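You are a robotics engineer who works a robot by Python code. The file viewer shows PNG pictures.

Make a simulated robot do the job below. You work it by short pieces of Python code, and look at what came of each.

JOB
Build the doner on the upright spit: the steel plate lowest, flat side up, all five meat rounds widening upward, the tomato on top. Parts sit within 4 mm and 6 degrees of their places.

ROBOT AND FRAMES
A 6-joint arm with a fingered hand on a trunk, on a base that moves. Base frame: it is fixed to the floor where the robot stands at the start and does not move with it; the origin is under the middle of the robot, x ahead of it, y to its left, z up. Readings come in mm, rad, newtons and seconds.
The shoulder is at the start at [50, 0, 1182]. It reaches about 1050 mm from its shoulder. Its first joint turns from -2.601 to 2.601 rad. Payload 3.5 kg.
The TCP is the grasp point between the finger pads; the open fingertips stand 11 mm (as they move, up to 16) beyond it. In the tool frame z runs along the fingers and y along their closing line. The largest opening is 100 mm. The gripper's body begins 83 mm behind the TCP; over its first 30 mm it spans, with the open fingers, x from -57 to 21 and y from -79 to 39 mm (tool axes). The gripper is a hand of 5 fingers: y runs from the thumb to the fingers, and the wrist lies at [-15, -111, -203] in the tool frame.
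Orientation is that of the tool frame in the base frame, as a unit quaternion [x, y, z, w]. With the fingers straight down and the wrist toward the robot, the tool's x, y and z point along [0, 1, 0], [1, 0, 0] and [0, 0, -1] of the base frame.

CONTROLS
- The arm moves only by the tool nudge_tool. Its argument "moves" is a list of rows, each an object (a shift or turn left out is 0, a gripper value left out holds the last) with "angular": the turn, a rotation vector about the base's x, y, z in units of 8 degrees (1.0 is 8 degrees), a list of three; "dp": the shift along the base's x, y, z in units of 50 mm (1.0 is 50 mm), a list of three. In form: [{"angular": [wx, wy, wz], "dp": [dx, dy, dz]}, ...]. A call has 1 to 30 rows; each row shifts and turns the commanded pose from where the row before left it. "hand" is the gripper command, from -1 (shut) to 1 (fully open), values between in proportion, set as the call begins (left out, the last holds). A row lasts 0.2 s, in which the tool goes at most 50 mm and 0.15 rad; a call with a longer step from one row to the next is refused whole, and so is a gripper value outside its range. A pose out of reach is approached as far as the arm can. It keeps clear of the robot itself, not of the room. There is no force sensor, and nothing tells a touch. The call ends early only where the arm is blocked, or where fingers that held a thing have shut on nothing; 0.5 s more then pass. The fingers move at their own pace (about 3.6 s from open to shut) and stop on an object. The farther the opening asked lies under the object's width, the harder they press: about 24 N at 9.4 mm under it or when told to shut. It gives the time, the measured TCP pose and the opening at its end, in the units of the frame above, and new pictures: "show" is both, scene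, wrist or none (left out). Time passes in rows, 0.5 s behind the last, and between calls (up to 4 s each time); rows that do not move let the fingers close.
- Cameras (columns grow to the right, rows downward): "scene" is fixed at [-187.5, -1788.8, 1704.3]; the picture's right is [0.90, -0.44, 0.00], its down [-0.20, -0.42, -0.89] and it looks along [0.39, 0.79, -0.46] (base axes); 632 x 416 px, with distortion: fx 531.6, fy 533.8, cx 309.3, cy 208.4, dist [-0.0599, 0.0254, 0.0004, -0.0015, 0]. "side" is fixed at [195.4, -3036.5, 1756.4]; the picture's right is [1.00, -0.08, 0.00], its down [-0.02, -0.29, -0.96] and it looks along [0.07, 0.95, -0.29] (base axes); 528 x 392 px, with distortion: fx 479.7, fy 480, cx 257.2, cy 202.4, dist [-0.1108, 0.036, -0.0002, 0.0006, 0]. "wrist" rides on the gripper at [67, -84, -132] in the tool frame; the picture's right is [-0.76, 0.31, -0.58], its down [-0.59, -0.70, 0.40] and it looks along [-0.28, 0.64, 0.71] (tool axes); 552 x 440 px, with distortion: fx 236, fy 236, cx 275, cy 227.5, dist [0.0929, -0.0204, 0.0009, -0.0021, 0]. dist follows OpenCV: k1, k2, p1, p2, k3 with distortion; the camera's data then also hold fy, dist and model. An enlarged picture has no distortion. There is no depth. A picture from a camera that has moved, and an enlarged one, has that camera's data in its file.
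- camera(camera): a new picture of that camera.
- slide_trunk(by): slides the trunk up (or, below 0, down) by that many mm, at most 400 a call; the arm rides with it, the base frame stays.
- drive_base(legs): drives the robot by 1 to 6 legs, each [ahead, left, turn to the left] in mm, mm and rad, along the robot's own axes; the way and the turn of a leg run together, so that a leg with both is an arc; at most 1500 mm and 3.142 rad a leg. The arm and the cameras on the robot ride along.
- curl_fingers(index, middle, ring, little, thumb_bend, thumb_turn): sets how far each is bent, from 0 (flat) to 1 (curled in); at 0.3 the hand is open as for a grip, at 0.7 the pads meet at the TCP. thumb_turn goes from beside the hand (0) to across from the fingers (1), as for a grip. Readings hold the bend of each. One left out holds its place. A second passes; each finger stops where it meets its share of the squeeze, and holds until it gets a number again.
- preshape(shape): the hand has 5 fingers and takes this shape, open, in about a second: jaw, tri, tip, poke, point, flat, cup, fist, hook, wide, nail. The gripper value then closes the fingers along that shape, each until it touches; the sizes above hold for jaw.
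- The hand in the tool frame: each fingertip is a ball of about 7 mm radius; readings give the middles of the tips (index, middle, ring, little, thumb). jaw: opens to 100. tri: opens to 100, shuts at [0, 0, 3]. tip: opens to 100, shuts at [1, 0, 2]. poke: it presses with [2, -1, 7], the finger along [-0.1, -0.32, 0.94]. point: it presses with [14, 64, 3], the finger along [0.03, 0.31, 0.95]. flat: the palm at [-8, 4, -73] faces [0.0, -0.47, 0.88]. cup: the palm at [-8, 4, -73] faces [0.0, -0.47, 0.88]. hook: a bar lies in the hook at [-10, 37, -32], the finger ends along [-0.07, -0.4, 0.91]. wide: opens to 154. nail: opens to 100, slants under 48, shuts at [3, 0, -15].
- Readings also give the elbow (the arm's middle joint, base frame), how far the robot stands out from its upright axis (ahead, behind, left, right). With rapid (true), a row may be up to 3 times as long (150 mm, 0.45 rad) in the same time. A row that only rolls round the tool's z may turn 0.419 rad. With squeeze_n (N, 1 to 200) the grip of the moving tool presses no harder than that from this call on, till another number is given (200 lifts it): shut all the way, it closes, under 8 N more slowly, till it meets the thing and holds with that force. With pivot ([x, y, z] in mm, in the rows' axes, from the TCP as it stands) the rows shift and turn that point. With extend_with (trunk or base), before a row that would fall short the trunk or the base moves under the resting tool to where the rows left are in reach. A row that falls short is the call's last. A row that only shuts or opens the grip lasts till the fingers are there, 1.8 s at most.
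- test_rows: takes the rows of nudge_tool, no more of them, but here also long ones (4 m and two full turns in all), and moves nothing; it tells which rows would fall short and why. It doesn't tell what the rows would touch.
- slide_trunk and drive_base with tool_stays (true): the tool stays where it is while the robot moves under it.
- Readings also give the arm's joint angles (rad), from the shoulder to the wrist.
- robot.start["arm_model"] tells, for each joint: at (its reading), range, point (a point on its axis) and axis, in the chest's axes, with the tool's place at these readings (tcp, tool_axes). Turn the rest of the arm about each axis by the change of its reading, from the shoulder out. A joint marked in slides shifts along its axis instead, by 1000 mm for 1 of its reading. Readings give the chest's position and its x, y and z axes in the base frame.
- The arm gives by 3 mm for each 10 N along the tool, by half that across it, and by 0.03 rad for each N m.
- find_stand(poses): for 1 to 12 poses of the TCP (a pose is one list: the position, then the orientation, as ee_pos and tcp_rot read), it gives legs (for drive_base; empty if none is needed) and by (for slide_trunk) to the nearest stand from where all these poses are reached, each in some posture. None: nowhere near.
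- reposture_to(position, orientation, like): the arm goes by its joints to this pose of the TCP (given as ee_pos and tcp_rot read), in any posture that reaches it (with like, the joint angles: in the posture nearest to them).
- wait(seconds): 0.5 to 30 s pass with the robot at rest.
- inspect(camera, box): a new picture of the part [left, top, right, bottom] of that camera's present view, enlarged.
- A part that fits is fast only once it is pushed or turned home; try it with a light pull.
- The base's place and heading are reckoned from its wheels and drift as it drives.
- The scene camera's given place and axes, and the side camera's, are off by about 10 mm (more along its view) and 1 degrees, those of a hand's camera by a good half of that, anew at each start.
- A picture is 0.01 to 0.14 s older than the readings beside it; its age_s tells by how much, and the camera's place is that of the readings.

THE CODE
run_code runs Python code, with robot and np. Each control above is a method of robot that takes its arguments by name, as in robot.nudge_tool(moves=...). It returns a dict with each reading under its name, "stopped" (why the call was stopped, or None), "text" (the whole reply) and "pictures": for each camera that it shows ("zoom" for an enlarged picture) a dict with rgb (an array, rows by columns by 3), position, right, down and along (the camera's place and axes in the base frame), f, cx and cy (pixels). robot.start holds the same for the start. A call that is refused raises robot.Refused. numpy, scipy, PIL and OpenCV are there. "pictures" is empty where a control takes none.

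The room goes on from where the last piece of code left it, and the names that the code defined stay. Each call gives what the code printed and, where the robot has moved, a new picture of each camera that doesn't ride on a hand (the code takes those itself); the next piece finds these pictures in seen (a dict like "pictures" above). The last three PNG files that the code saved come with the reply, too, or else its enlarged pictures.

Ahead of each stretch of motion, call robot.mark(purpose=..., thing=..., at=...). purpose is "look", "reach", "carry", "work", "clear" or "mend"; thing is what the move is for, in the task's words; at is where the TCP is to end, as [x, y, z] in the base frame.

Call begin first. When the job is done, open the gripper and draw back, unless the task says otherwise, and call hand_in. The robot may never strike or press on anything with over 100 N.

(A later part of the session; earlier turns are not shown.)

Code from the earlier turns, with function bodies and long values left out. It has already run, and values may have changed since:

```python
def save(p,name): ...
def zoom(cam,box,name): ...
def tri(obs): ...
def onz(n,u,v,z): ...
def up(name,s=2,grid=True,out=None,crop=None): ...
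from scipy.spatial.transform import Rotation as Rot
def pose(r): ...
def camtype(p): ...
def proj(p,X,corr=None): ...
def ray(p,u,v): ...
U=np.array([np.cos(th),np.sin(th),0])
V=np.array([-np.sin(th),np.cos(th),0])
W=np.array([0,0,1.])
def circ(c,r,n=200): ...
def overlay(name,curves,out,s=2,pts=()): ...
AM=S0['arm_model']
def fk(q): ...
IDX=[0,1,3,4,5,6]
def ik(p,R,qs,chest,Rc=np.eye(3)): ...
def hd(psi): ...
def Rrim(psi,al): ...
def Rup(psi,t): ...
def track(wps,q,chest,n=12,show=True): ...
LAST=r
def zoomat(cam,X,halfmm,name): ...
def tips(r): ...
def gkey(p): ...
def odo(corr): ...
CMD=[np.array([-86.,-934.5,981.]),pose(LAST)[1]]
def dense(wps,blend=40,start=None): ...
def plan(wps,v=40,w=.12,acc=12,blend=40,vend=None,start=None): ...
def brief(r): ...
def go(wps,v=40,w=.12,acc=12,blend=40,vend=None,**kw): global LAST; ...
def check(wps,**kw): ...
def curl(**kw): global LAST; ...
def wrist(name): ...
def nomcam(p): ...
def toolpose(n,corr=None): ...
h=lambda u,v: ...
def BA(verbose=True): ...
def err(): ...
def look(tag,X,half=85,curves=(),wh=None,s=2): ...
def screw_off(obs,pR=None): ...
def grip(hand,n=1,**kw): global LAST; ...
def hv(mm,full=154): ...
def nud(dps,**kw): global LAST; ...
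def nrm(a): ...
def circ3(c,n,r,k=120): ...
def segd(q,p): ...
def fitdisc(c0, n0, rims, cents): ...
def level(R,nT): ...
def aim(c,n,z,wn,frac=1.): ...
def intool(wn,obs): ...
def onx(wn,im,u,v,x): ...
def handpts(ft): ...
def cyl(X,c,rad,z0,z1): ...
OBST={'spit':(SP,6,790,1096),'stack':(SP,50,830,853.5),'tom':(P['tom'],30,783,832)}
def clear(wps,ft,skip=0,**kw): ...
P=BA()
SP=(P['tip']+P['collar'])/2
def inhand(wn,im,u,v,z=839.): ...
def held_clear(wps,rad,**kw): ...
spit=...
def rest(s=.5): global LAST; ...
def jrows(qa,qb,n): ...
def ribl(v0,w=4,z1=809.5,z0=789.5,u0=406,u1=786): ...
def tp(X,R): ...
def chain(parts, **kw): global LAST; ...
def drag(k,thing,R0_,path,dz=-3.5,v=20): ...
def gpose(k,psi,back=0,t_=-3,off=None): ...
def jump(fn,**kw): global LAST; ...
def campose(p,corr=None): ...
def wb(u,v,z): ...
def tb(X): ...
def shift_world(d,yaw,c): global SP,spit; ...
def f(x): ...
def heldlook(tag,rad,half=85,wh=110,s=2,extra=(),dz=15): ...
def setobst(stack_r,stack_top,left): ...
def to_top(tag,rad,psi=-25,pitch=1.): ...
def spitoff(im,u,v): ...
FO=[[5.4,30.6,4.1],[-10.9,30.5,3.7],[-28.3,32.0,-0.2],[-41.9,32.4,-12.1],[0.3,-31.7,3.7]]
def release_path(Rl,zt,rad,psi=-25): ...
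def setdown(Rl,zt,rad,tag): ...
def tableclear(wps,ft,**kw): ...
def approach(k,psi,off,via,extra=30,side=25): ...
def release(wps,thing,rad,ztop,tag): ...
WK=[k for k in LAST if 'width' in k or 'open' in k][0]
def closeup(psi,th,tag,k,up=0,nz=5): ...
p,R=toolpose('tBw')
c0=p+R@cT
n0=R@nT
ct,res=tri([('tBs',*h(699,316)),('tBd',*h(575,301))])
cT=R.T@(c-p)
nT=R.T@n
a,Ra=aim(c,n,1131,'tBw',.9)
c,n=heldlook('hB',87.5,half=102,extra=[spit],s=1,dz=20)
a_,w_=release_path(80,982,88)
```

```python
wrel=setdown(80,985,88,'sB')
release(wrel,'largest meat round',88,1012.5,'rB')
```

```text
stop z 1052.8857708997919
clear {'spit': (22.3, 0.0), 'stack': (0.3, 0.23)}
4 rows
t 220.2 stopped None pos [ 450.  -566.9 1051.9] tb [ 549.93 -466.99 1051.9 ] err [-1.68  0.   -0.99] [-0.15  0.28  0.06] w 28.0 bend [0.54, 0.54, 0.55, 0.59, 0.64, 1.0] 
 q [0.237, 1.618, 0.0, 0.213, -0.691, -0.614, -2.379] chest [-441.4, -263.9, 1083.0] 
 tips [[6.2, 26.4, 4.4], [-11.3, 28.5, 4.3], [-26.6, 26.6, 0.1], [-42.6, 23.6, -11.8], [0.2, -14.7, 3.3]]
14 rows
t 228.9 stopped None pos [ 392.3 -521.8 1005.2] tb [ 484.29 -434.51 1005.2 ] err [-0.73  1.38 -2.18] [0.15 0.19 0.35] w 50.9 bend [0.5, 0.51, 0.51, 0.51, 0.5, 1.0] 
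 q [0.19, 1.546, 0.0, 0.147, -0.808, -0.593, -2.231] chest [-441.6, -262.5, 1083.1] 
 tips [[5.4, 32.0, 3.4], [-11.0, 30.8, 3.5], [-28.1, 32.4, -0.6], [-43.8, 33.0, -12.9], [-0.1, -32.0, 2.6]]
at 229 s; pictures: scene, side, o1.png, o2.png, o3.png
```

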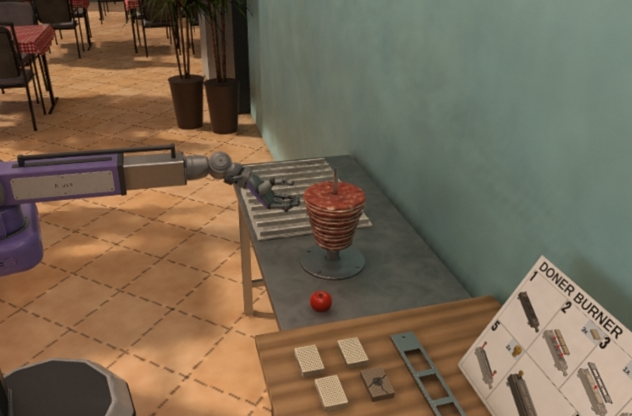

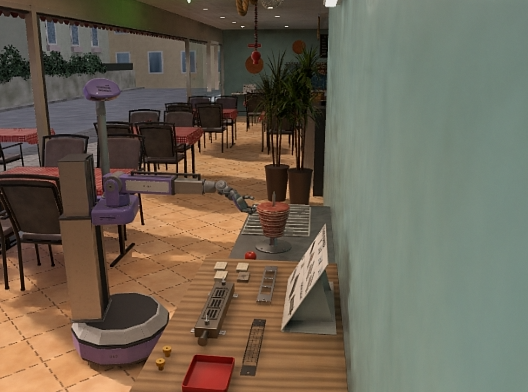

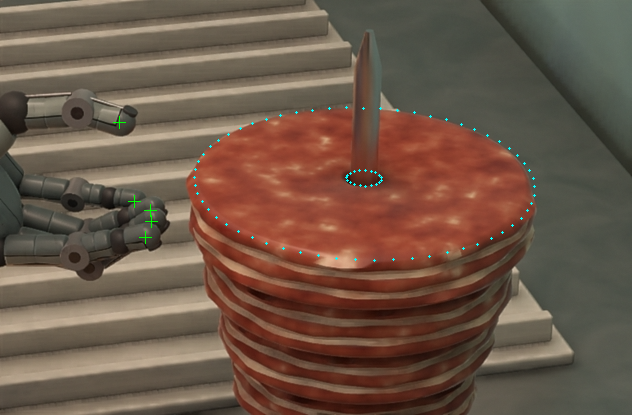

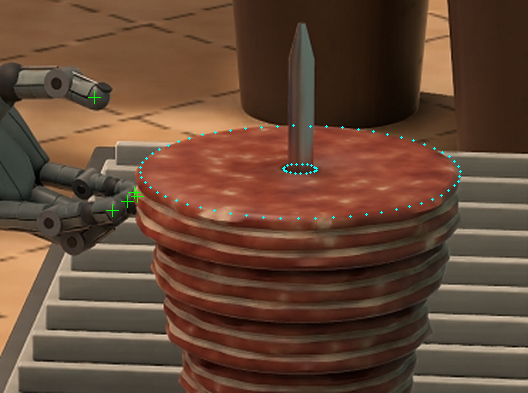

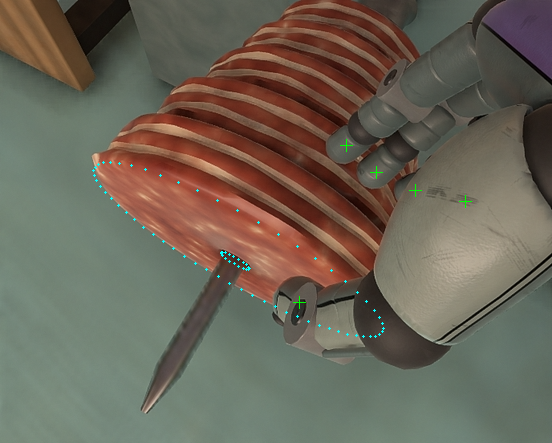

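```python
T=P['tom'];cur=[circ(T,9,20),circ(T-[0,0,21.5],30,40)]
zoomat('scene',T-[0,0,22],50,'toms');zoomat('side',T-[0,0,22],50,'tomd');overlay('toms',cur,'o1.png',s=2);overlay('tomd',cur,'o2.png',s=2)
print(AM['range']);print(LAST['joint angles'])
ch=np.array(LAST['chest position'])
for al in (0,15,30,45,60):
  for psi in (-15,0,15,30):
    qa=ik(T-[0,0,20],Rrim(psi,al),[.5,1.4,0,.25,.0,.3,0.],ch);qb=ik(SP+[0,0,1130],Rrim(psi+8,al),qa,ch)
    print(al,psi,qa[IDX].round(2).tolist(),qb[IDX].round(2).tolist())
```

```text
[[-2.56563, 2.56563], [0.66323, 2.40855], [0.0, 0.0], [0.0, 0.33161], [-2.86234, 2.86234], [-2.00713, 2.00713], [-3.00197, 3.00197]]
[0.19, 1.546, 0.0, 0.147, -0.808, -0.593, -2.231]
0 -15 [0.48, 1.49, 0.41, 2.49, 1.5, -1.53] [0.23, 1.83, 0.49, 2.47, 1.83, -1.66]
0 0 [0.49, 1.49, 0.38, 5.65, -1.33, -4.89] [0.24, 1.84, 0.46, 5.64, -1.68, -5.01]
0 15 [0.51, 1.48, 0.35, -0.58, -1.17, 1.16] [0.25, 1.85, 0.43, -0.57, -1.54, 1.05]
0 30 [0.53, 1.48, 0.33, -0.48, -1.02, 0.88] [0.27, 1.85, 0.41, -0.47, -1.41, 0.81]
15 -15 [0.48, 1.47, 0.36, 5.61, -1.28, -4.5] [0.23, 1.84, 0.43, 5.61, -1.63, -4.64]
15 0 [0.5, 1.47, 0.33, 5.67, -1.1, -4.74] [0.25, 1.84, 0.41, 5.69, -1.48, -4.86]
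15 15 [0.54, 1.46, 0.31, -0.49, -0.94, 1.25] [0.28, 1.85, 0.39, -0.47, -1.34, 1.17]
15 30 [0.58, 1.46, 0.3, -0.29, -0.82, 0.89] [0.32, 1.86, 0.37, -0.31, -1.23, 0.89]
30 -15 [0.48, 1.43, 0.31, 5.53, -1.05, -4.29] [0.22, 1.82, 0.38, 5.58, -1.42, -4.47]
30 0 [0.52, 1.43, 0.29, 5.65, -0.85, -4.57] [0.26, 1.83, 0.36, 5.71, -1.25, -4.71]
30 15 [0.58, 1.43, 0.28, -0.4, -0.69, 1.33] [0.31, 1.84, 0.34, -0.38, -1.12, 1.28]
30 30 [0.63, 1.43, 0.28, -0.04, -0.62, 0.82] [0.36, 1.84, 0.33, -0.14, -1.04, 0.95]
45 -15 [0.48, 1.38, 0.28, 2.22, 0.84, -0.85] [0.22, 1.79, 0.34, 2.36, 1.2, -1.12]
45 0 [0.54, 1.38, 0.26, -3.89, 0.6, 5.11] [0.27, 1.8, 0.31, -3.73, 1.01, 4.89]
45 15 [0.61, 1.37, 0.25, -0.3, -0.43, 1.39] [0.33, 1.8, 0.3, -0.31, -0.88, 1.4]
45 30 [0.68, 1.38, 0.26, 0.35, -0.44, 0.6] [0.4, 1.8, 0.3, 0.04, -0.83, 0.98]
60 -15 [0.48, 1.31, 0.26, 1.91, 0.68, -0.43] [0.21, 1.75, 0.3, 2.21, 1.0, -0.86]
60 0 [0.55, 1.31, 0.24, 2.03, 0.37, -0.67] [0.28, 1.75, 0.27, 2.45, 0.77, -1.15]
60 15 [0.63, 1.31, 0.24, 3.0, 0.15, -1.75] [0.35, 1.75, 0.26, 2.88, 0.62, -1.62]
60 30 [0.71, 1.31, 0.26, 1.05, -0.33, 0.09] [0.43, 1.75, 0.27, 0.27, -0.61, 0.94]
at 229 s; pictures: tomd.png, o1.png, o2.png
```

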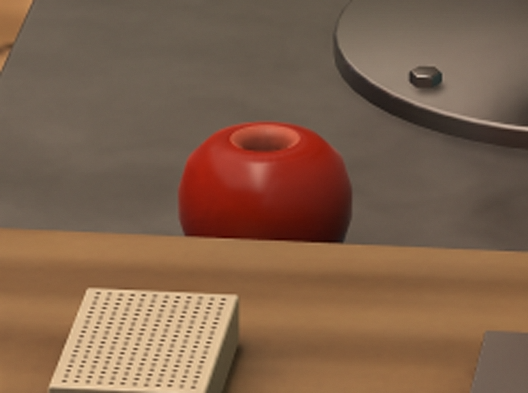

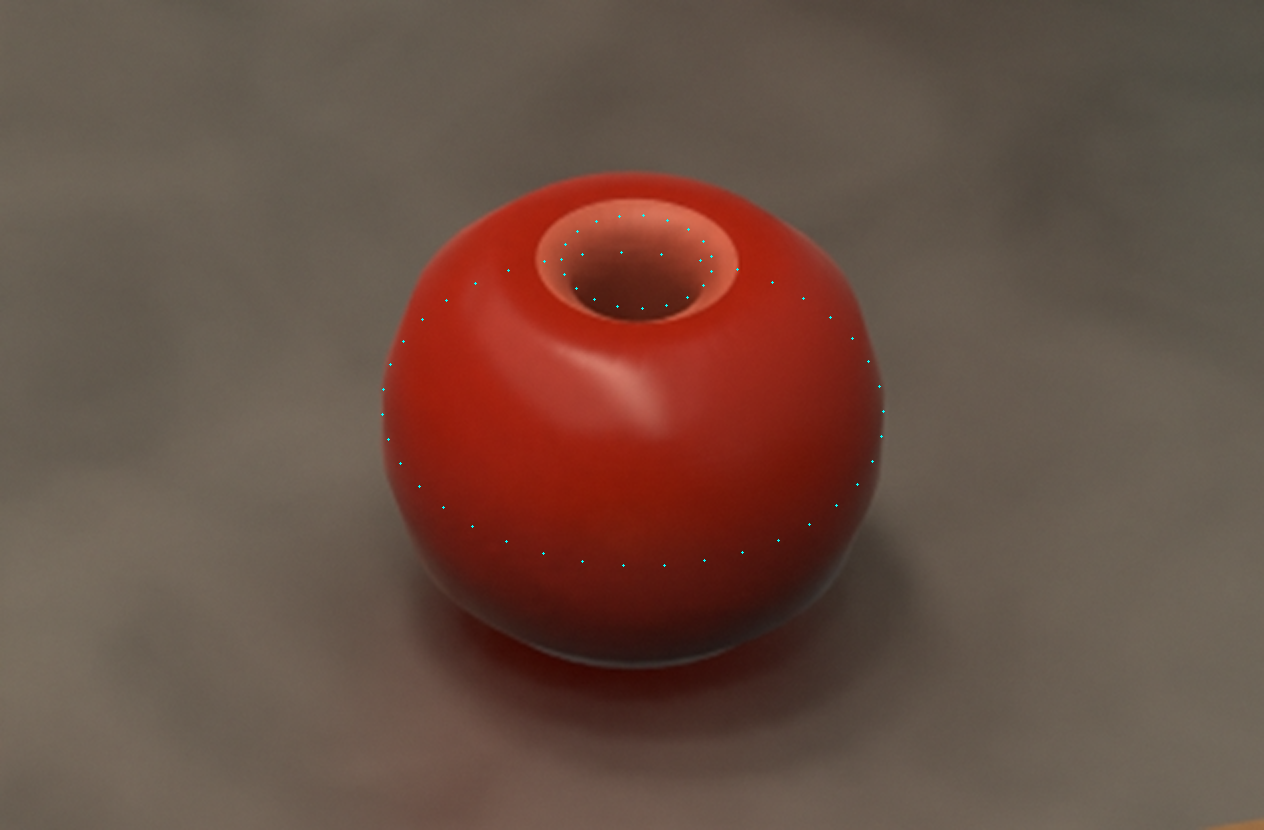

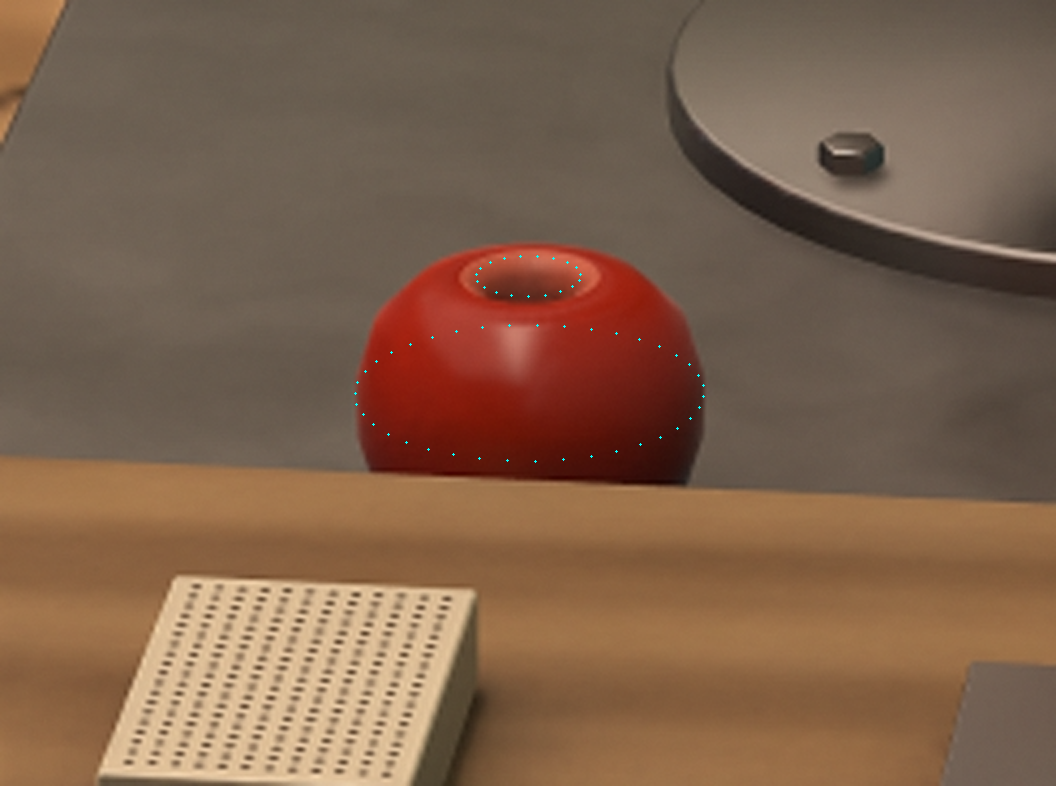

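```python
def Rmir(psi,al): return Rrim(psi+180,-al)
for al in (40,45,50,55):
  for psi in (-45,-55,-65,-75):
    qa=ik(T-[0,0,22],Rmir(psi,al),[.5,1.4,0,.25,.0,-.6,-1.2],ch);qb=ik(SP+[0,0,1130],Rmir(psi+10,al),[.3,1.8,0,.3,0,-.9,-1.2],ch)
    print(al,psi,qa[IDX].round(2).tolist(),qb[IDX].round(3).tolist())
print(tri([('toms',*h(637,260)),('tomd',*h(530,276))]),T)
```

```text
40 -45 [0.68, 1.42, 0.28, 0.69, -0.71, -1.86] [0.41, 1.833, 0.338, 0.426, -1.016, -1.476]
40 -55 [0.64, 1.42, 0.28, 0.49, -0.59, -1.58] [0.375, 1.835, 0.331, 0.243, -0.952, -1.246]
40 -65 [0.6, 1.42, 0.27, 0.21, -0.52, -1.21] [0.338, 1.836, 0.33, 0.039, -0.923, -0.995]
40 -75 [0.57, 1.42, 0.27, -0.13, -0.51, -0.78] [0.303, 1.834, 0.335, -0.168, -0.935, -0.742]
45 -45 [0.67, 1.41, 0.27, 0.73, -0.63, -1.96] [0.403, 1.824, 0.323, 0.416, -0.936, -1.522]
45 -55 [0.63, 1.4, 0.27, 0.5, -0.51, -1.64] [0.364, 1.826, 0.318, 0.207, -0.874, -1.272]
45 -65 [0.59, 1.4, 0.26, 0.14, -0.44, -1.19] [0.325, 1.825, 0.319, -0.023, -0.854, -1.001]
45 -75 [0.55, 1.4, 0.27, -0.28, -0.45, -0.7] [0.288, 1.823, 0.326, -0.25, -0.88, -0.733]
50 -45 [0.67, 1.39, 0.26, 0.8, -0.55, -2.07] [0.396, 1.813, 0.308, 0.411, -0.853, -1.571]
50 -55 [0.62, 1.38, 0.26, 0.52, -0.42, -1.71] [0.354, 1.814, 0.304, 0.172, -0.794, -1.297]
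50 -65 [0.58, 1.38, 0.26, 0.04, -0.35, -1.15] [0.313, 1.813, 0.307, -0.09, -0.784, -1.001]
50 -75 [0.54, 1.39, 0.26, -0.45, -0.4, -0.58] [0.273, 1.81, 0.317, -0.338, -0.826, -0.717]
55 -45 [0.66, 1.37, 0.25, 0.9, -0.47, -2.21] [0.389, 1.799, 0.295, 0.412, -0.769, -1.625]
55 -55 [0.61, 1.36, 0.25, 0.57, -0.32, -1.8] [0.345, 1.8, 0.292, 0.136, -0.711, -1.32]
55 -65 [0.57, 1.36, 0.25, -0.09, -0.27, -1.07] [0.301, 1.799, 0.297, -0.162, -0.713, -0.993]
55 -75 [0.52, 1.37, 0.26, -0.67, -0.36, -0.42] [0.26, 1.796, 0.308, -0.432, -0.772, -0.694]
(array([ 357.1, -772.8,  826.9]), [0.0, 0.0]) [ 356.8  -773.26  827.22]
at 229 s; pictures: none, as the robot has not moved
```

```python
P['tom']=np.array([357.,-773.,827.]);T=P['tom'];TC=T-[0,0,21.8]
setobst(88,1013,'');OBST['foot']=(SP,95,782,795);OBST['table']=(T,115,700,782)
Rg=Rmir(-55,48);cG=np.array([-2,0,1.5]);g=TC-Rg@cG
F84=[[6,49,1.5],[-11,49,4],[-28,50,0],[-43,48,-18],[0,-50,3]]
wT=[(np.array([335,-610,945.]),Rot.from_matrix([CMD[1],Rg]).mean([.55,.45]).as_matrix()),(g-62*Rg[:,2],Rg),(g,Rg)]
rows=check(wT,v=32,acc=8,blend=25,vend=3);clear(wT,F84,blend=25);print(robot.test_rows(moves=rows)['text'])
print(np.degrees((Rot.from_matrix(Rg@CMD[1].T)).magnitude()))
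```

```text
26 rows; q min [0.186, 1.391, 0.135, -0.81, -0.594, -2.23] max [0.624, 1.549, 0.258, 0.508, -0.449, -1.567] end [0.624, 1.391, 0.258, 0.508, -0.449, -1.675] dq [0.03 0.01 0.01 0.09 0.01 0.06]
clear {'stack': (9.9, 0.02), 'tom': (10.8, 0.99), 'table': (9.8, 0.99)}
every row is in reach
fingertips at the last pose, as now bent (base frame): [[384.0, -757.0, 797.0], [388.0, -767.0, 809.0], [392.0, -775.0, 825.0], [393.0, -775.0, 845.0], [327.0, -785.0, 802.0]]
111.96619720121993
at 229 s; pictures: scene, side
```

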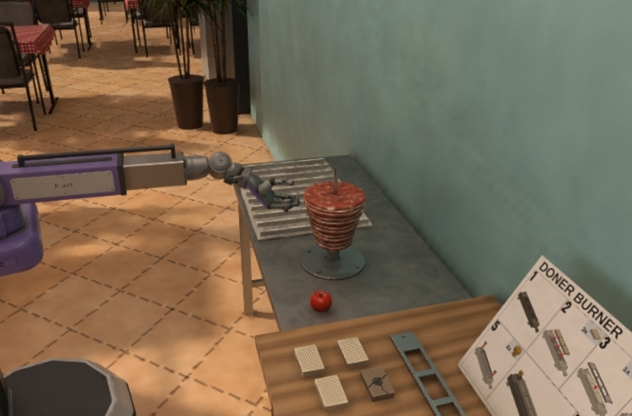

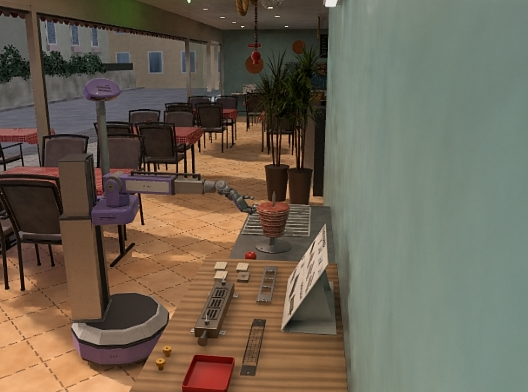

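```python
robot.mark(purpose='reach',thing='tomato',at=g.tolist())
r=go(wT,v=30,w=.14,acc=8,blend=25,vend=3,hand=hv(84,100))
look('gT',TC,75,[circ(T,12,20),circ(TC,30,40)],wh=80,s=1)
p,R=toolpose('gTw');print(R.T@(TC-p))
```

```text
23 rows
t 233.9 stopped None pos [ 355.4 -771.1  802.5] tb 1385815.2828507714 err [-0.63 -0.35 -2.22] [-0.13  0.16  0.38] w 84.9 bend [0.36, 0.37, 0.37, 0.37, 0.36, 0.99] 
 q [0.628, 1.391, 0.0, 0.258, 0.511, -0.452, -1.684] chest [-442.4, -263.1, 1083.5] 
 tips [[6.2, 48.9, 1.6], [-10.9, 48.9, 3.8], [-27.7, 49.4, -0.1], [-42.5, 48.0, -17.4], [-0.2, -50.2, 3.0]]
[-2.32  1.82 -1.3 ]
at 234 s; pictures: scene, side, o1.png, o2.png, o3.png
```

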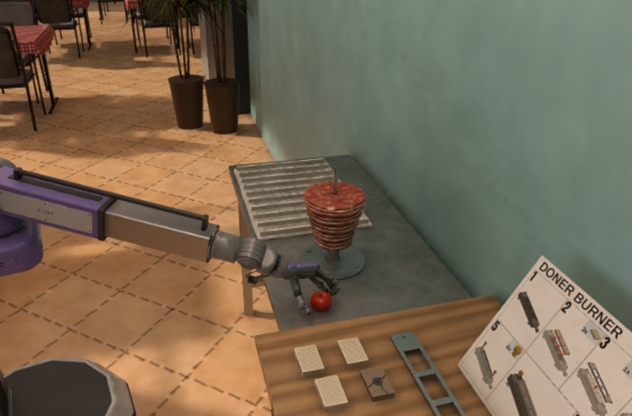

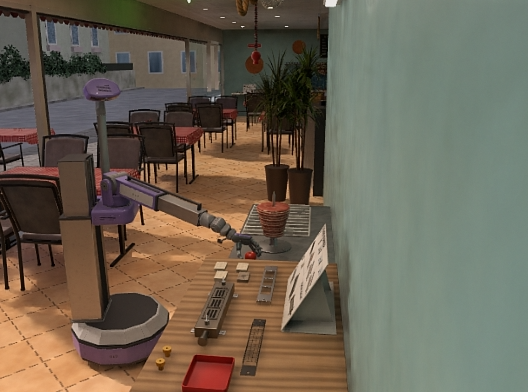

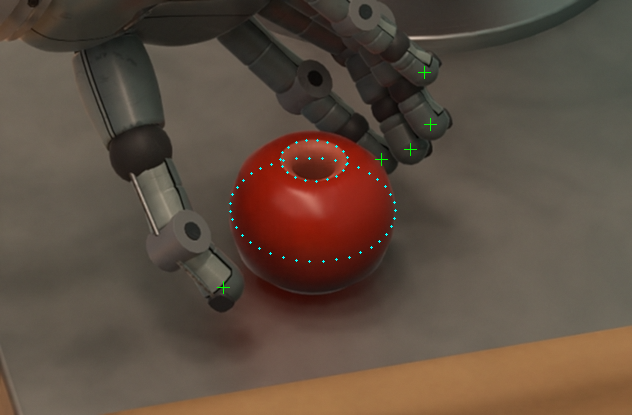

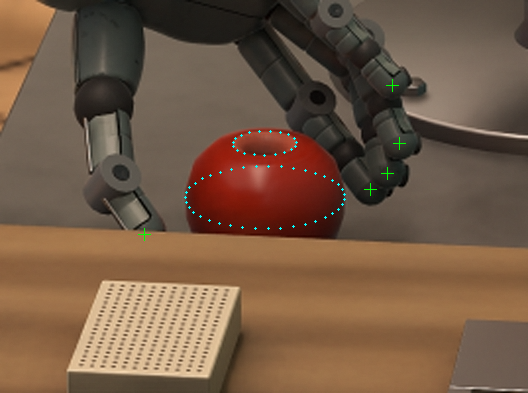

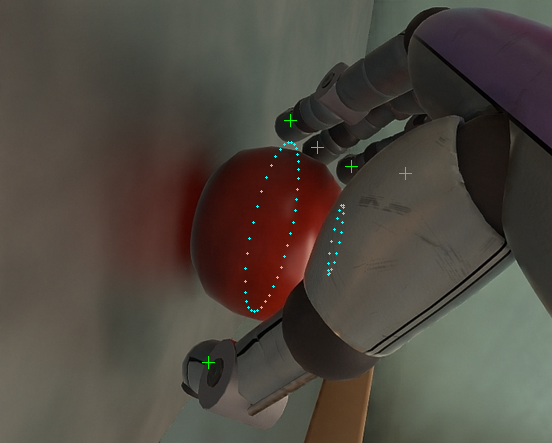

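```python
TOM=P['tom'];T=np.array([U,V,W]).T;print(tb(SP),wb(599,-477,0))
r=nud([-2*Rg[:,2]]+[[0,0,0]]*7,hand=hv(49,100),squeeze_n=16)
look('cT',TC,75,[circ(TOM,12,20),circ(TC,30,40)],wh=80,s=1)
p,R=toolpose('cTw');cT=R.T@(TOM-p);nT=R.T@W
if 52<LAST[WK]<63:
    robot.mark(purpose='carry',thing='tomato',at=(SP+[0,0,1035]).tolist())
    go([(CMD[0]+[0,0,50],None)],v=16,acc=5)
p,R=pose(LAST);c=p+R@cT;n=R@nT
look('lT',c-22*n,55,[circ3(c,n,12,20),circ3(c-21.8*n,n,30,40)],wh=70,s=2)
```

```text
[ 599.26 -476.66   -0.  ] [ 496.03 -586.63    0.  ]
t 236.0 stopped None pos [ 354.1 -770.1  804.6] tb [ 497.15 -685.4   804.6 ] err [-1.34 -0.72 -1.46] [-0.16  0.3   0.32] w 51.1 bend [0.49, 0.49, 0.56, 0.56, 0.5, 1.0] 
 q [0.627, 1.393, 0.0, 0.257, 0.506, -0.452, -1.681] chest [-442.5, -263.0, 1083.5] 
 tips [[5.6, 33.6, 4.8], [-11.4, 32.9, 3.8], [-28.0, 25.5, 0.7], [-41.5, 26.9, -12.0], [-0.3, -34.7, 3.7]]
at 236 s; pictures: scene, side, o1.png, o2.png, o3.png
```

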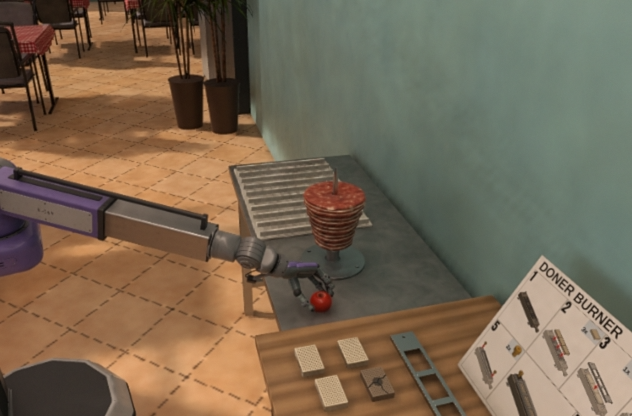

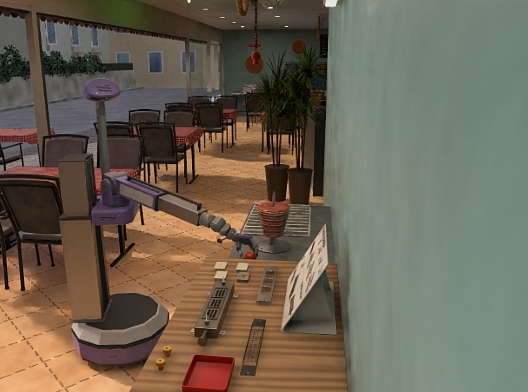

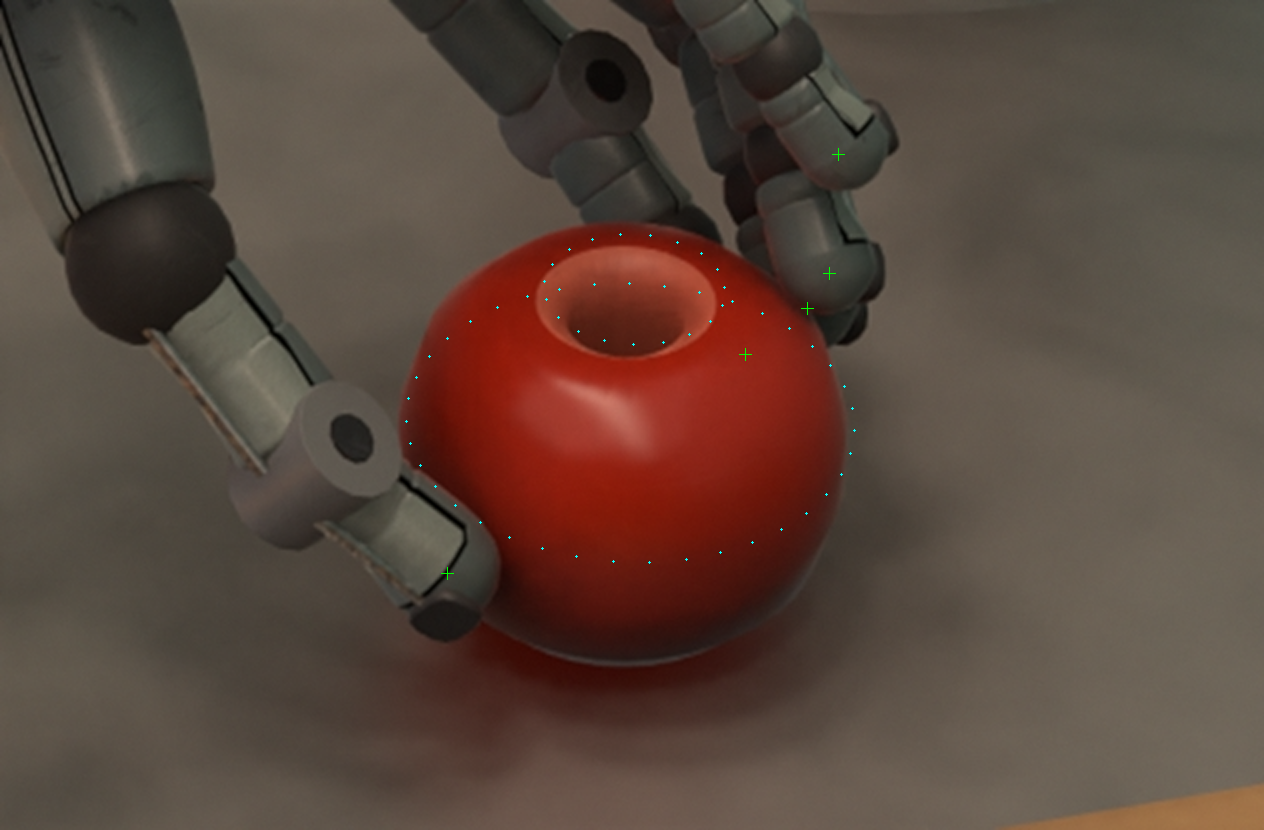

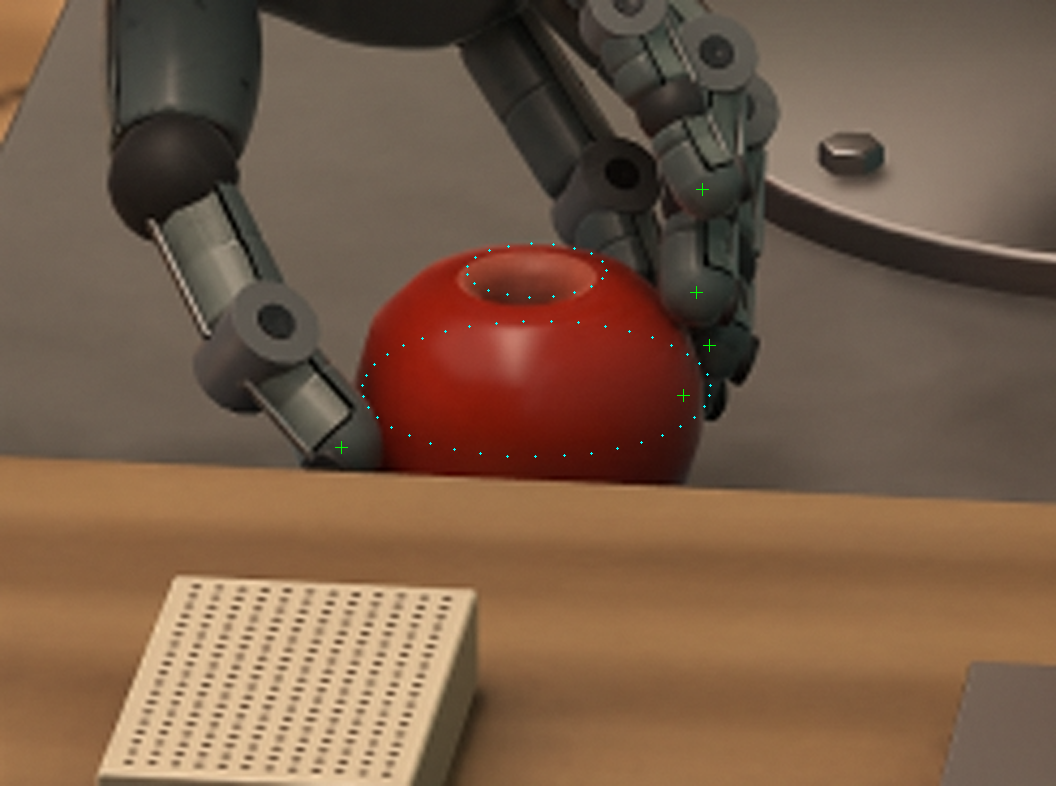

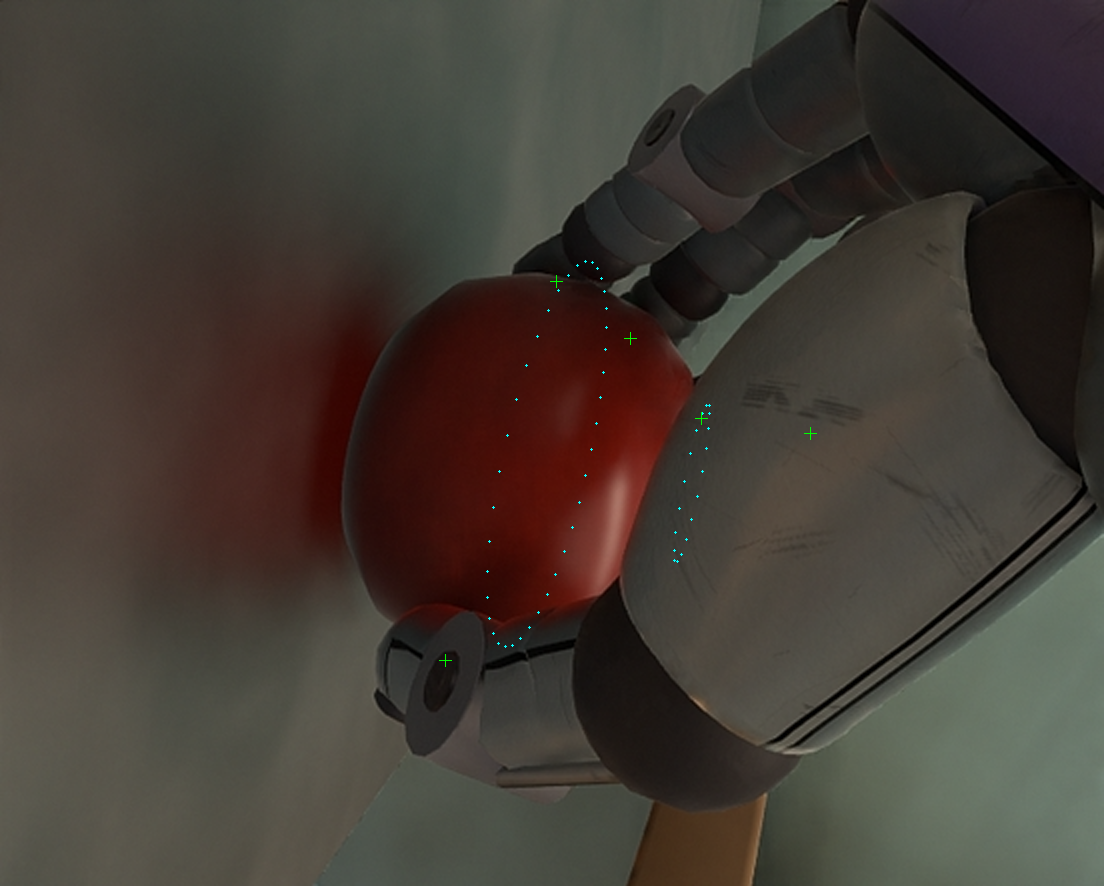

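```python
ct,res=tri([('lTs',*h(626,301)),('lTd',*h(528,277))]);print(ct,res);p,R=toolpose('lTw');cT=R.T@(ct-p);print(cT)
robot.mark(purpose='carry',thing='tomato',at=(SP+[0,0,1035]).tolist())
go([(CMD[0]+[0,0,50],None)],v=16,acc=5)
wrist('lTw');p,R=toolpose('lTw');c=p+R@cT;n=R@nT
look('lT',c-22*n,55,[circ3(c,n,12,20),circ3(c-21.8*n,n,30,40)],wh=70,s=2)
```

```text
[ 356.7 -773.4  826.9] [0.1, 0.1]
[-20.3    2.03 -12.38]
7 rows
t 237.9 stopped None pos [ 353.3 -770.6  854.2] tb [ 496.47 -686.05  854.2 ] err [-2.14 -1.22 -1.86] [-0.07  0.25  0.36] w 51.1 bend [0.49, 0.49, 0.56, 0.56, 0.5, 1.0] 
 q [0.628, 1.459, 0.0, 0.248, 0.449, -0.511, -1.614] chest [-442.3, -263.1, 1083.5] 
 tips [[5.6, 33.6, 4.8], [-11.4, 32.9, 3.8], [-27.6, 24.7, 0.9], [-41.5, 26.9, -12.0], [0.6, -35.4, 4.3]]
at 238 s; pictures: scene, side, o1.png, o2.png, o3.png
```

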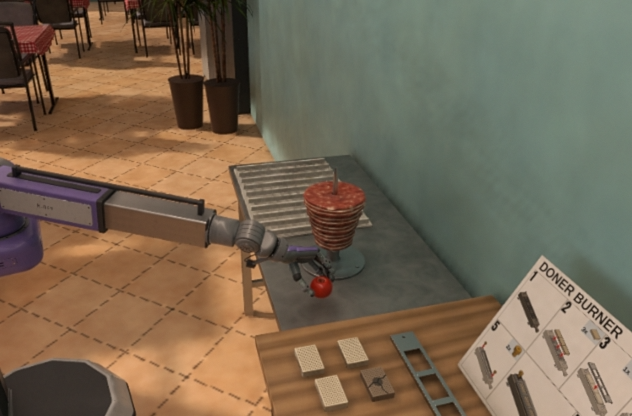

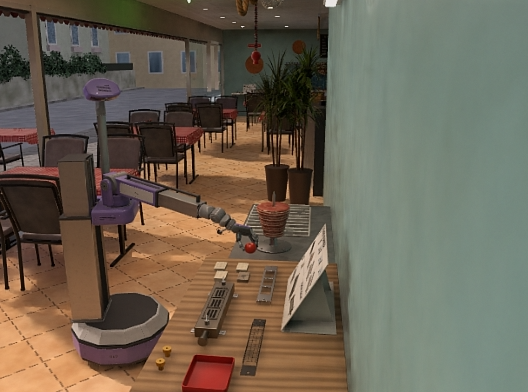

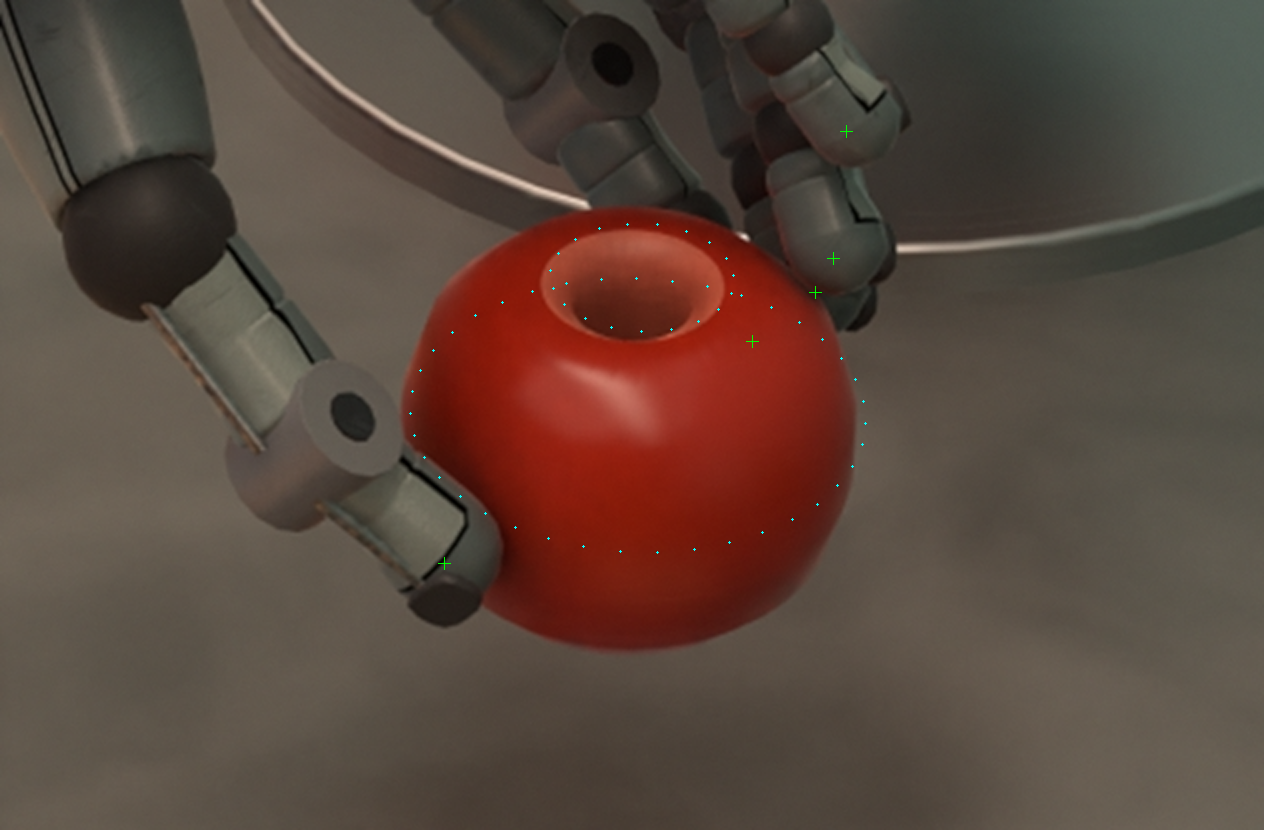

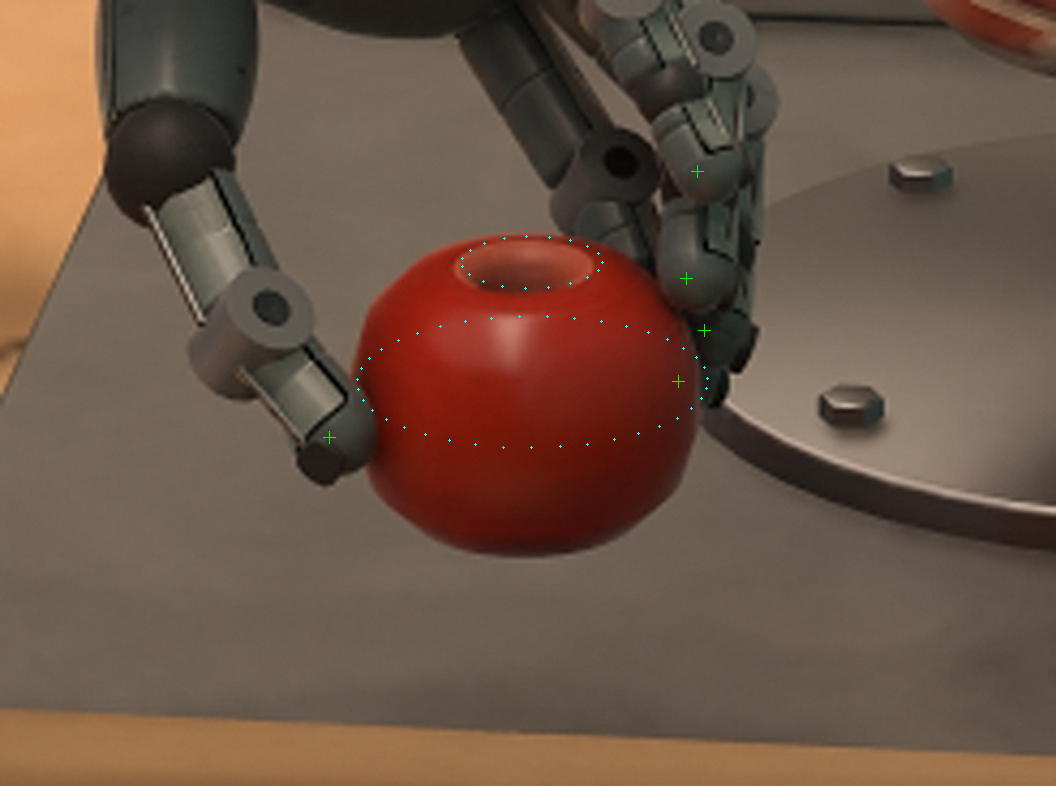

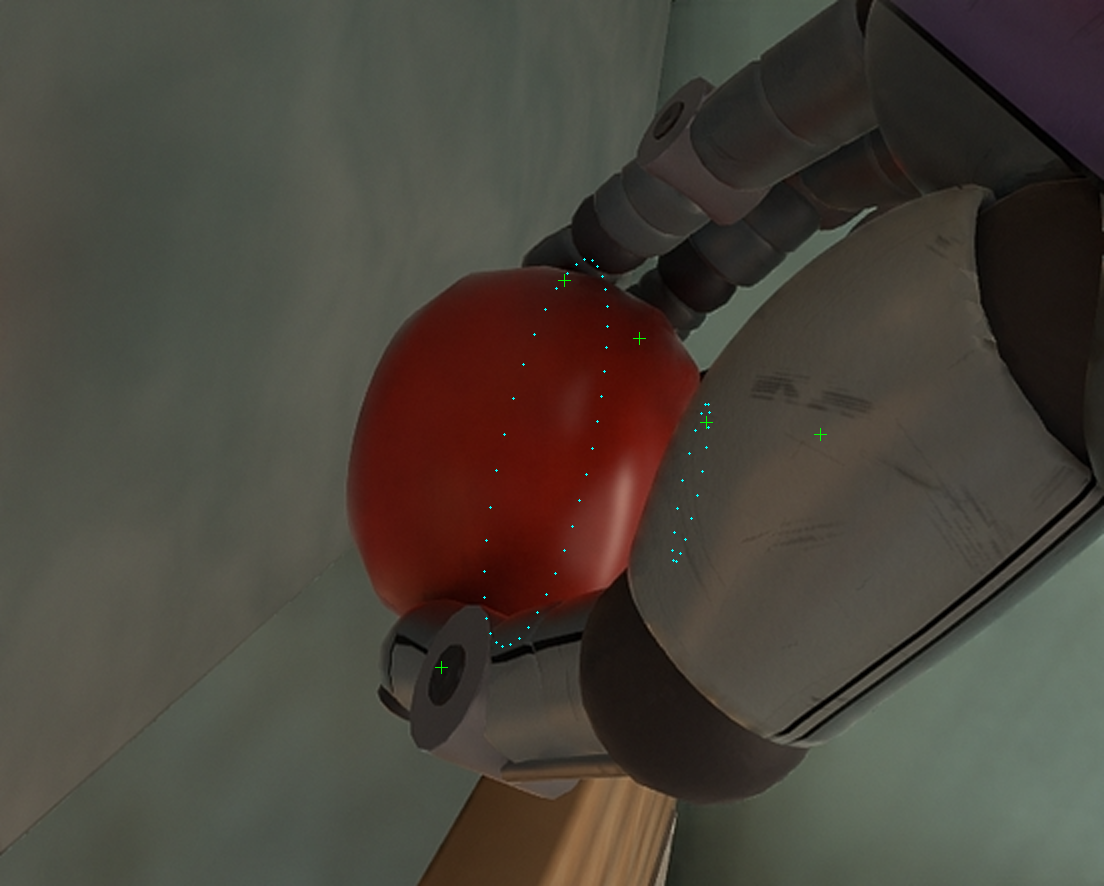

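```python
ct,res=tri([('lTs',*h(633,285)),('lTd',*h(525,266))]);p,R=toolpose('lTw');cT2=R.T@(ct-p);print(ct,res,cT2);cT=(cT+cT2)/2
OBST.pop('tom');OBST.pop('table')
R1=Rmir(-47,48);top=SP+[0,0,1153]-R1@cT
d=top-CMD[0];d[2]=0;d/=np.linalg.norm(d)
wps=[(CMD[0]+[0,0,150]+35*d,Rmir(-52,48)),(top-70*d+[0,0,14],R1),(top,R1)]
rows=check(wps,v=34,acc=7,vend=5);clear(wps,LAST['fingertips']);t=robot.test_rows(moves=rows)['text'];print(t[:200])
clear([(top-[0,0,96],R1)],LAST['fingertips'],start=(top,R1))
rw,pk,Rk=plan(wps,v=8,w=.024);C=pk+Rk.apply(cT)-[0,0,22];dm={k:(cyl(C,*OBST[k])-30).min() for k in('stack',)};m=np.linalg.norm(C[:,:2]-SP[:2],axis=1)<40;print(dm,(C[m,2]-24-1095.5).min())
if t.startswith('every') and dm['stack']>20:
    go(wps,v=34,acc=7,vend=5)
    p,R=pose(LAST);c=p+R@cT;n=R@nT
    look('tT',c-40*n,62,[circ3(c,n,12,20),circ3(c-21.8*n,n,30,40),spit],wh=80,s=2)
```

```text
[ 356.5 -773.4  875.3] [0.1, 0.1] [-19.3    1.04 -12.24]
18 rows; q min [0.347, 1.46, 0.246, 0.134, -0.847, -1.602] max [0.621, 1.835, 0.306, 0.444, -0.509, -1.227] end [0.347, 1.82, 0.306, 0.134, -0.82, -1.227] dq [0.03 0.04 0.01 0.03 0.04 0.03]
clear {'spit': (24.0, 0.92), 'stack': (40.5, 0.53)}
every row is in reach
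fingertips at the last pose, as now bent (base frame): [[519.0, -566.0, 1121.0], [525.0, -575.0, 1134.0], [523.0, -587.0, 1149.0], [525.0, -586.0, 1168.0], [462.0, -605.0, 1125.0
clear {'spit': (7.1, 0.93), 'stack': (6.2, 0.93)}
{'stack': np.float64(46.00889095001271)} 11.5
18 rows
t 242.1 stopped None pos [ 493.4 -584.5 1128. ] tb [ 595.99 -475.44 1128.  ] err [ 0.5  -0.86 -2.05] [-0.12 -0.12  0.2 ] w 50.8 bend [0.49, 0.49, 0.56, 0.56, 0.5, 1.0] 
 q [0.354, 1.819, 0.0, 0.305, 0.14, -0.817, -1.234] chest [-442.0, -262.7, 1083.5] 
 tips [[5.6, 33.6, 4.8], [-11.4, 32.9, 3.8], [-27.6, 24.7, 0.9], [-41.5, 26.9, -12.0], [-0.1, -35.8, 4.2]]
at 242 s; pictures: scene, side, o1.png, o2.png, o3.png
```

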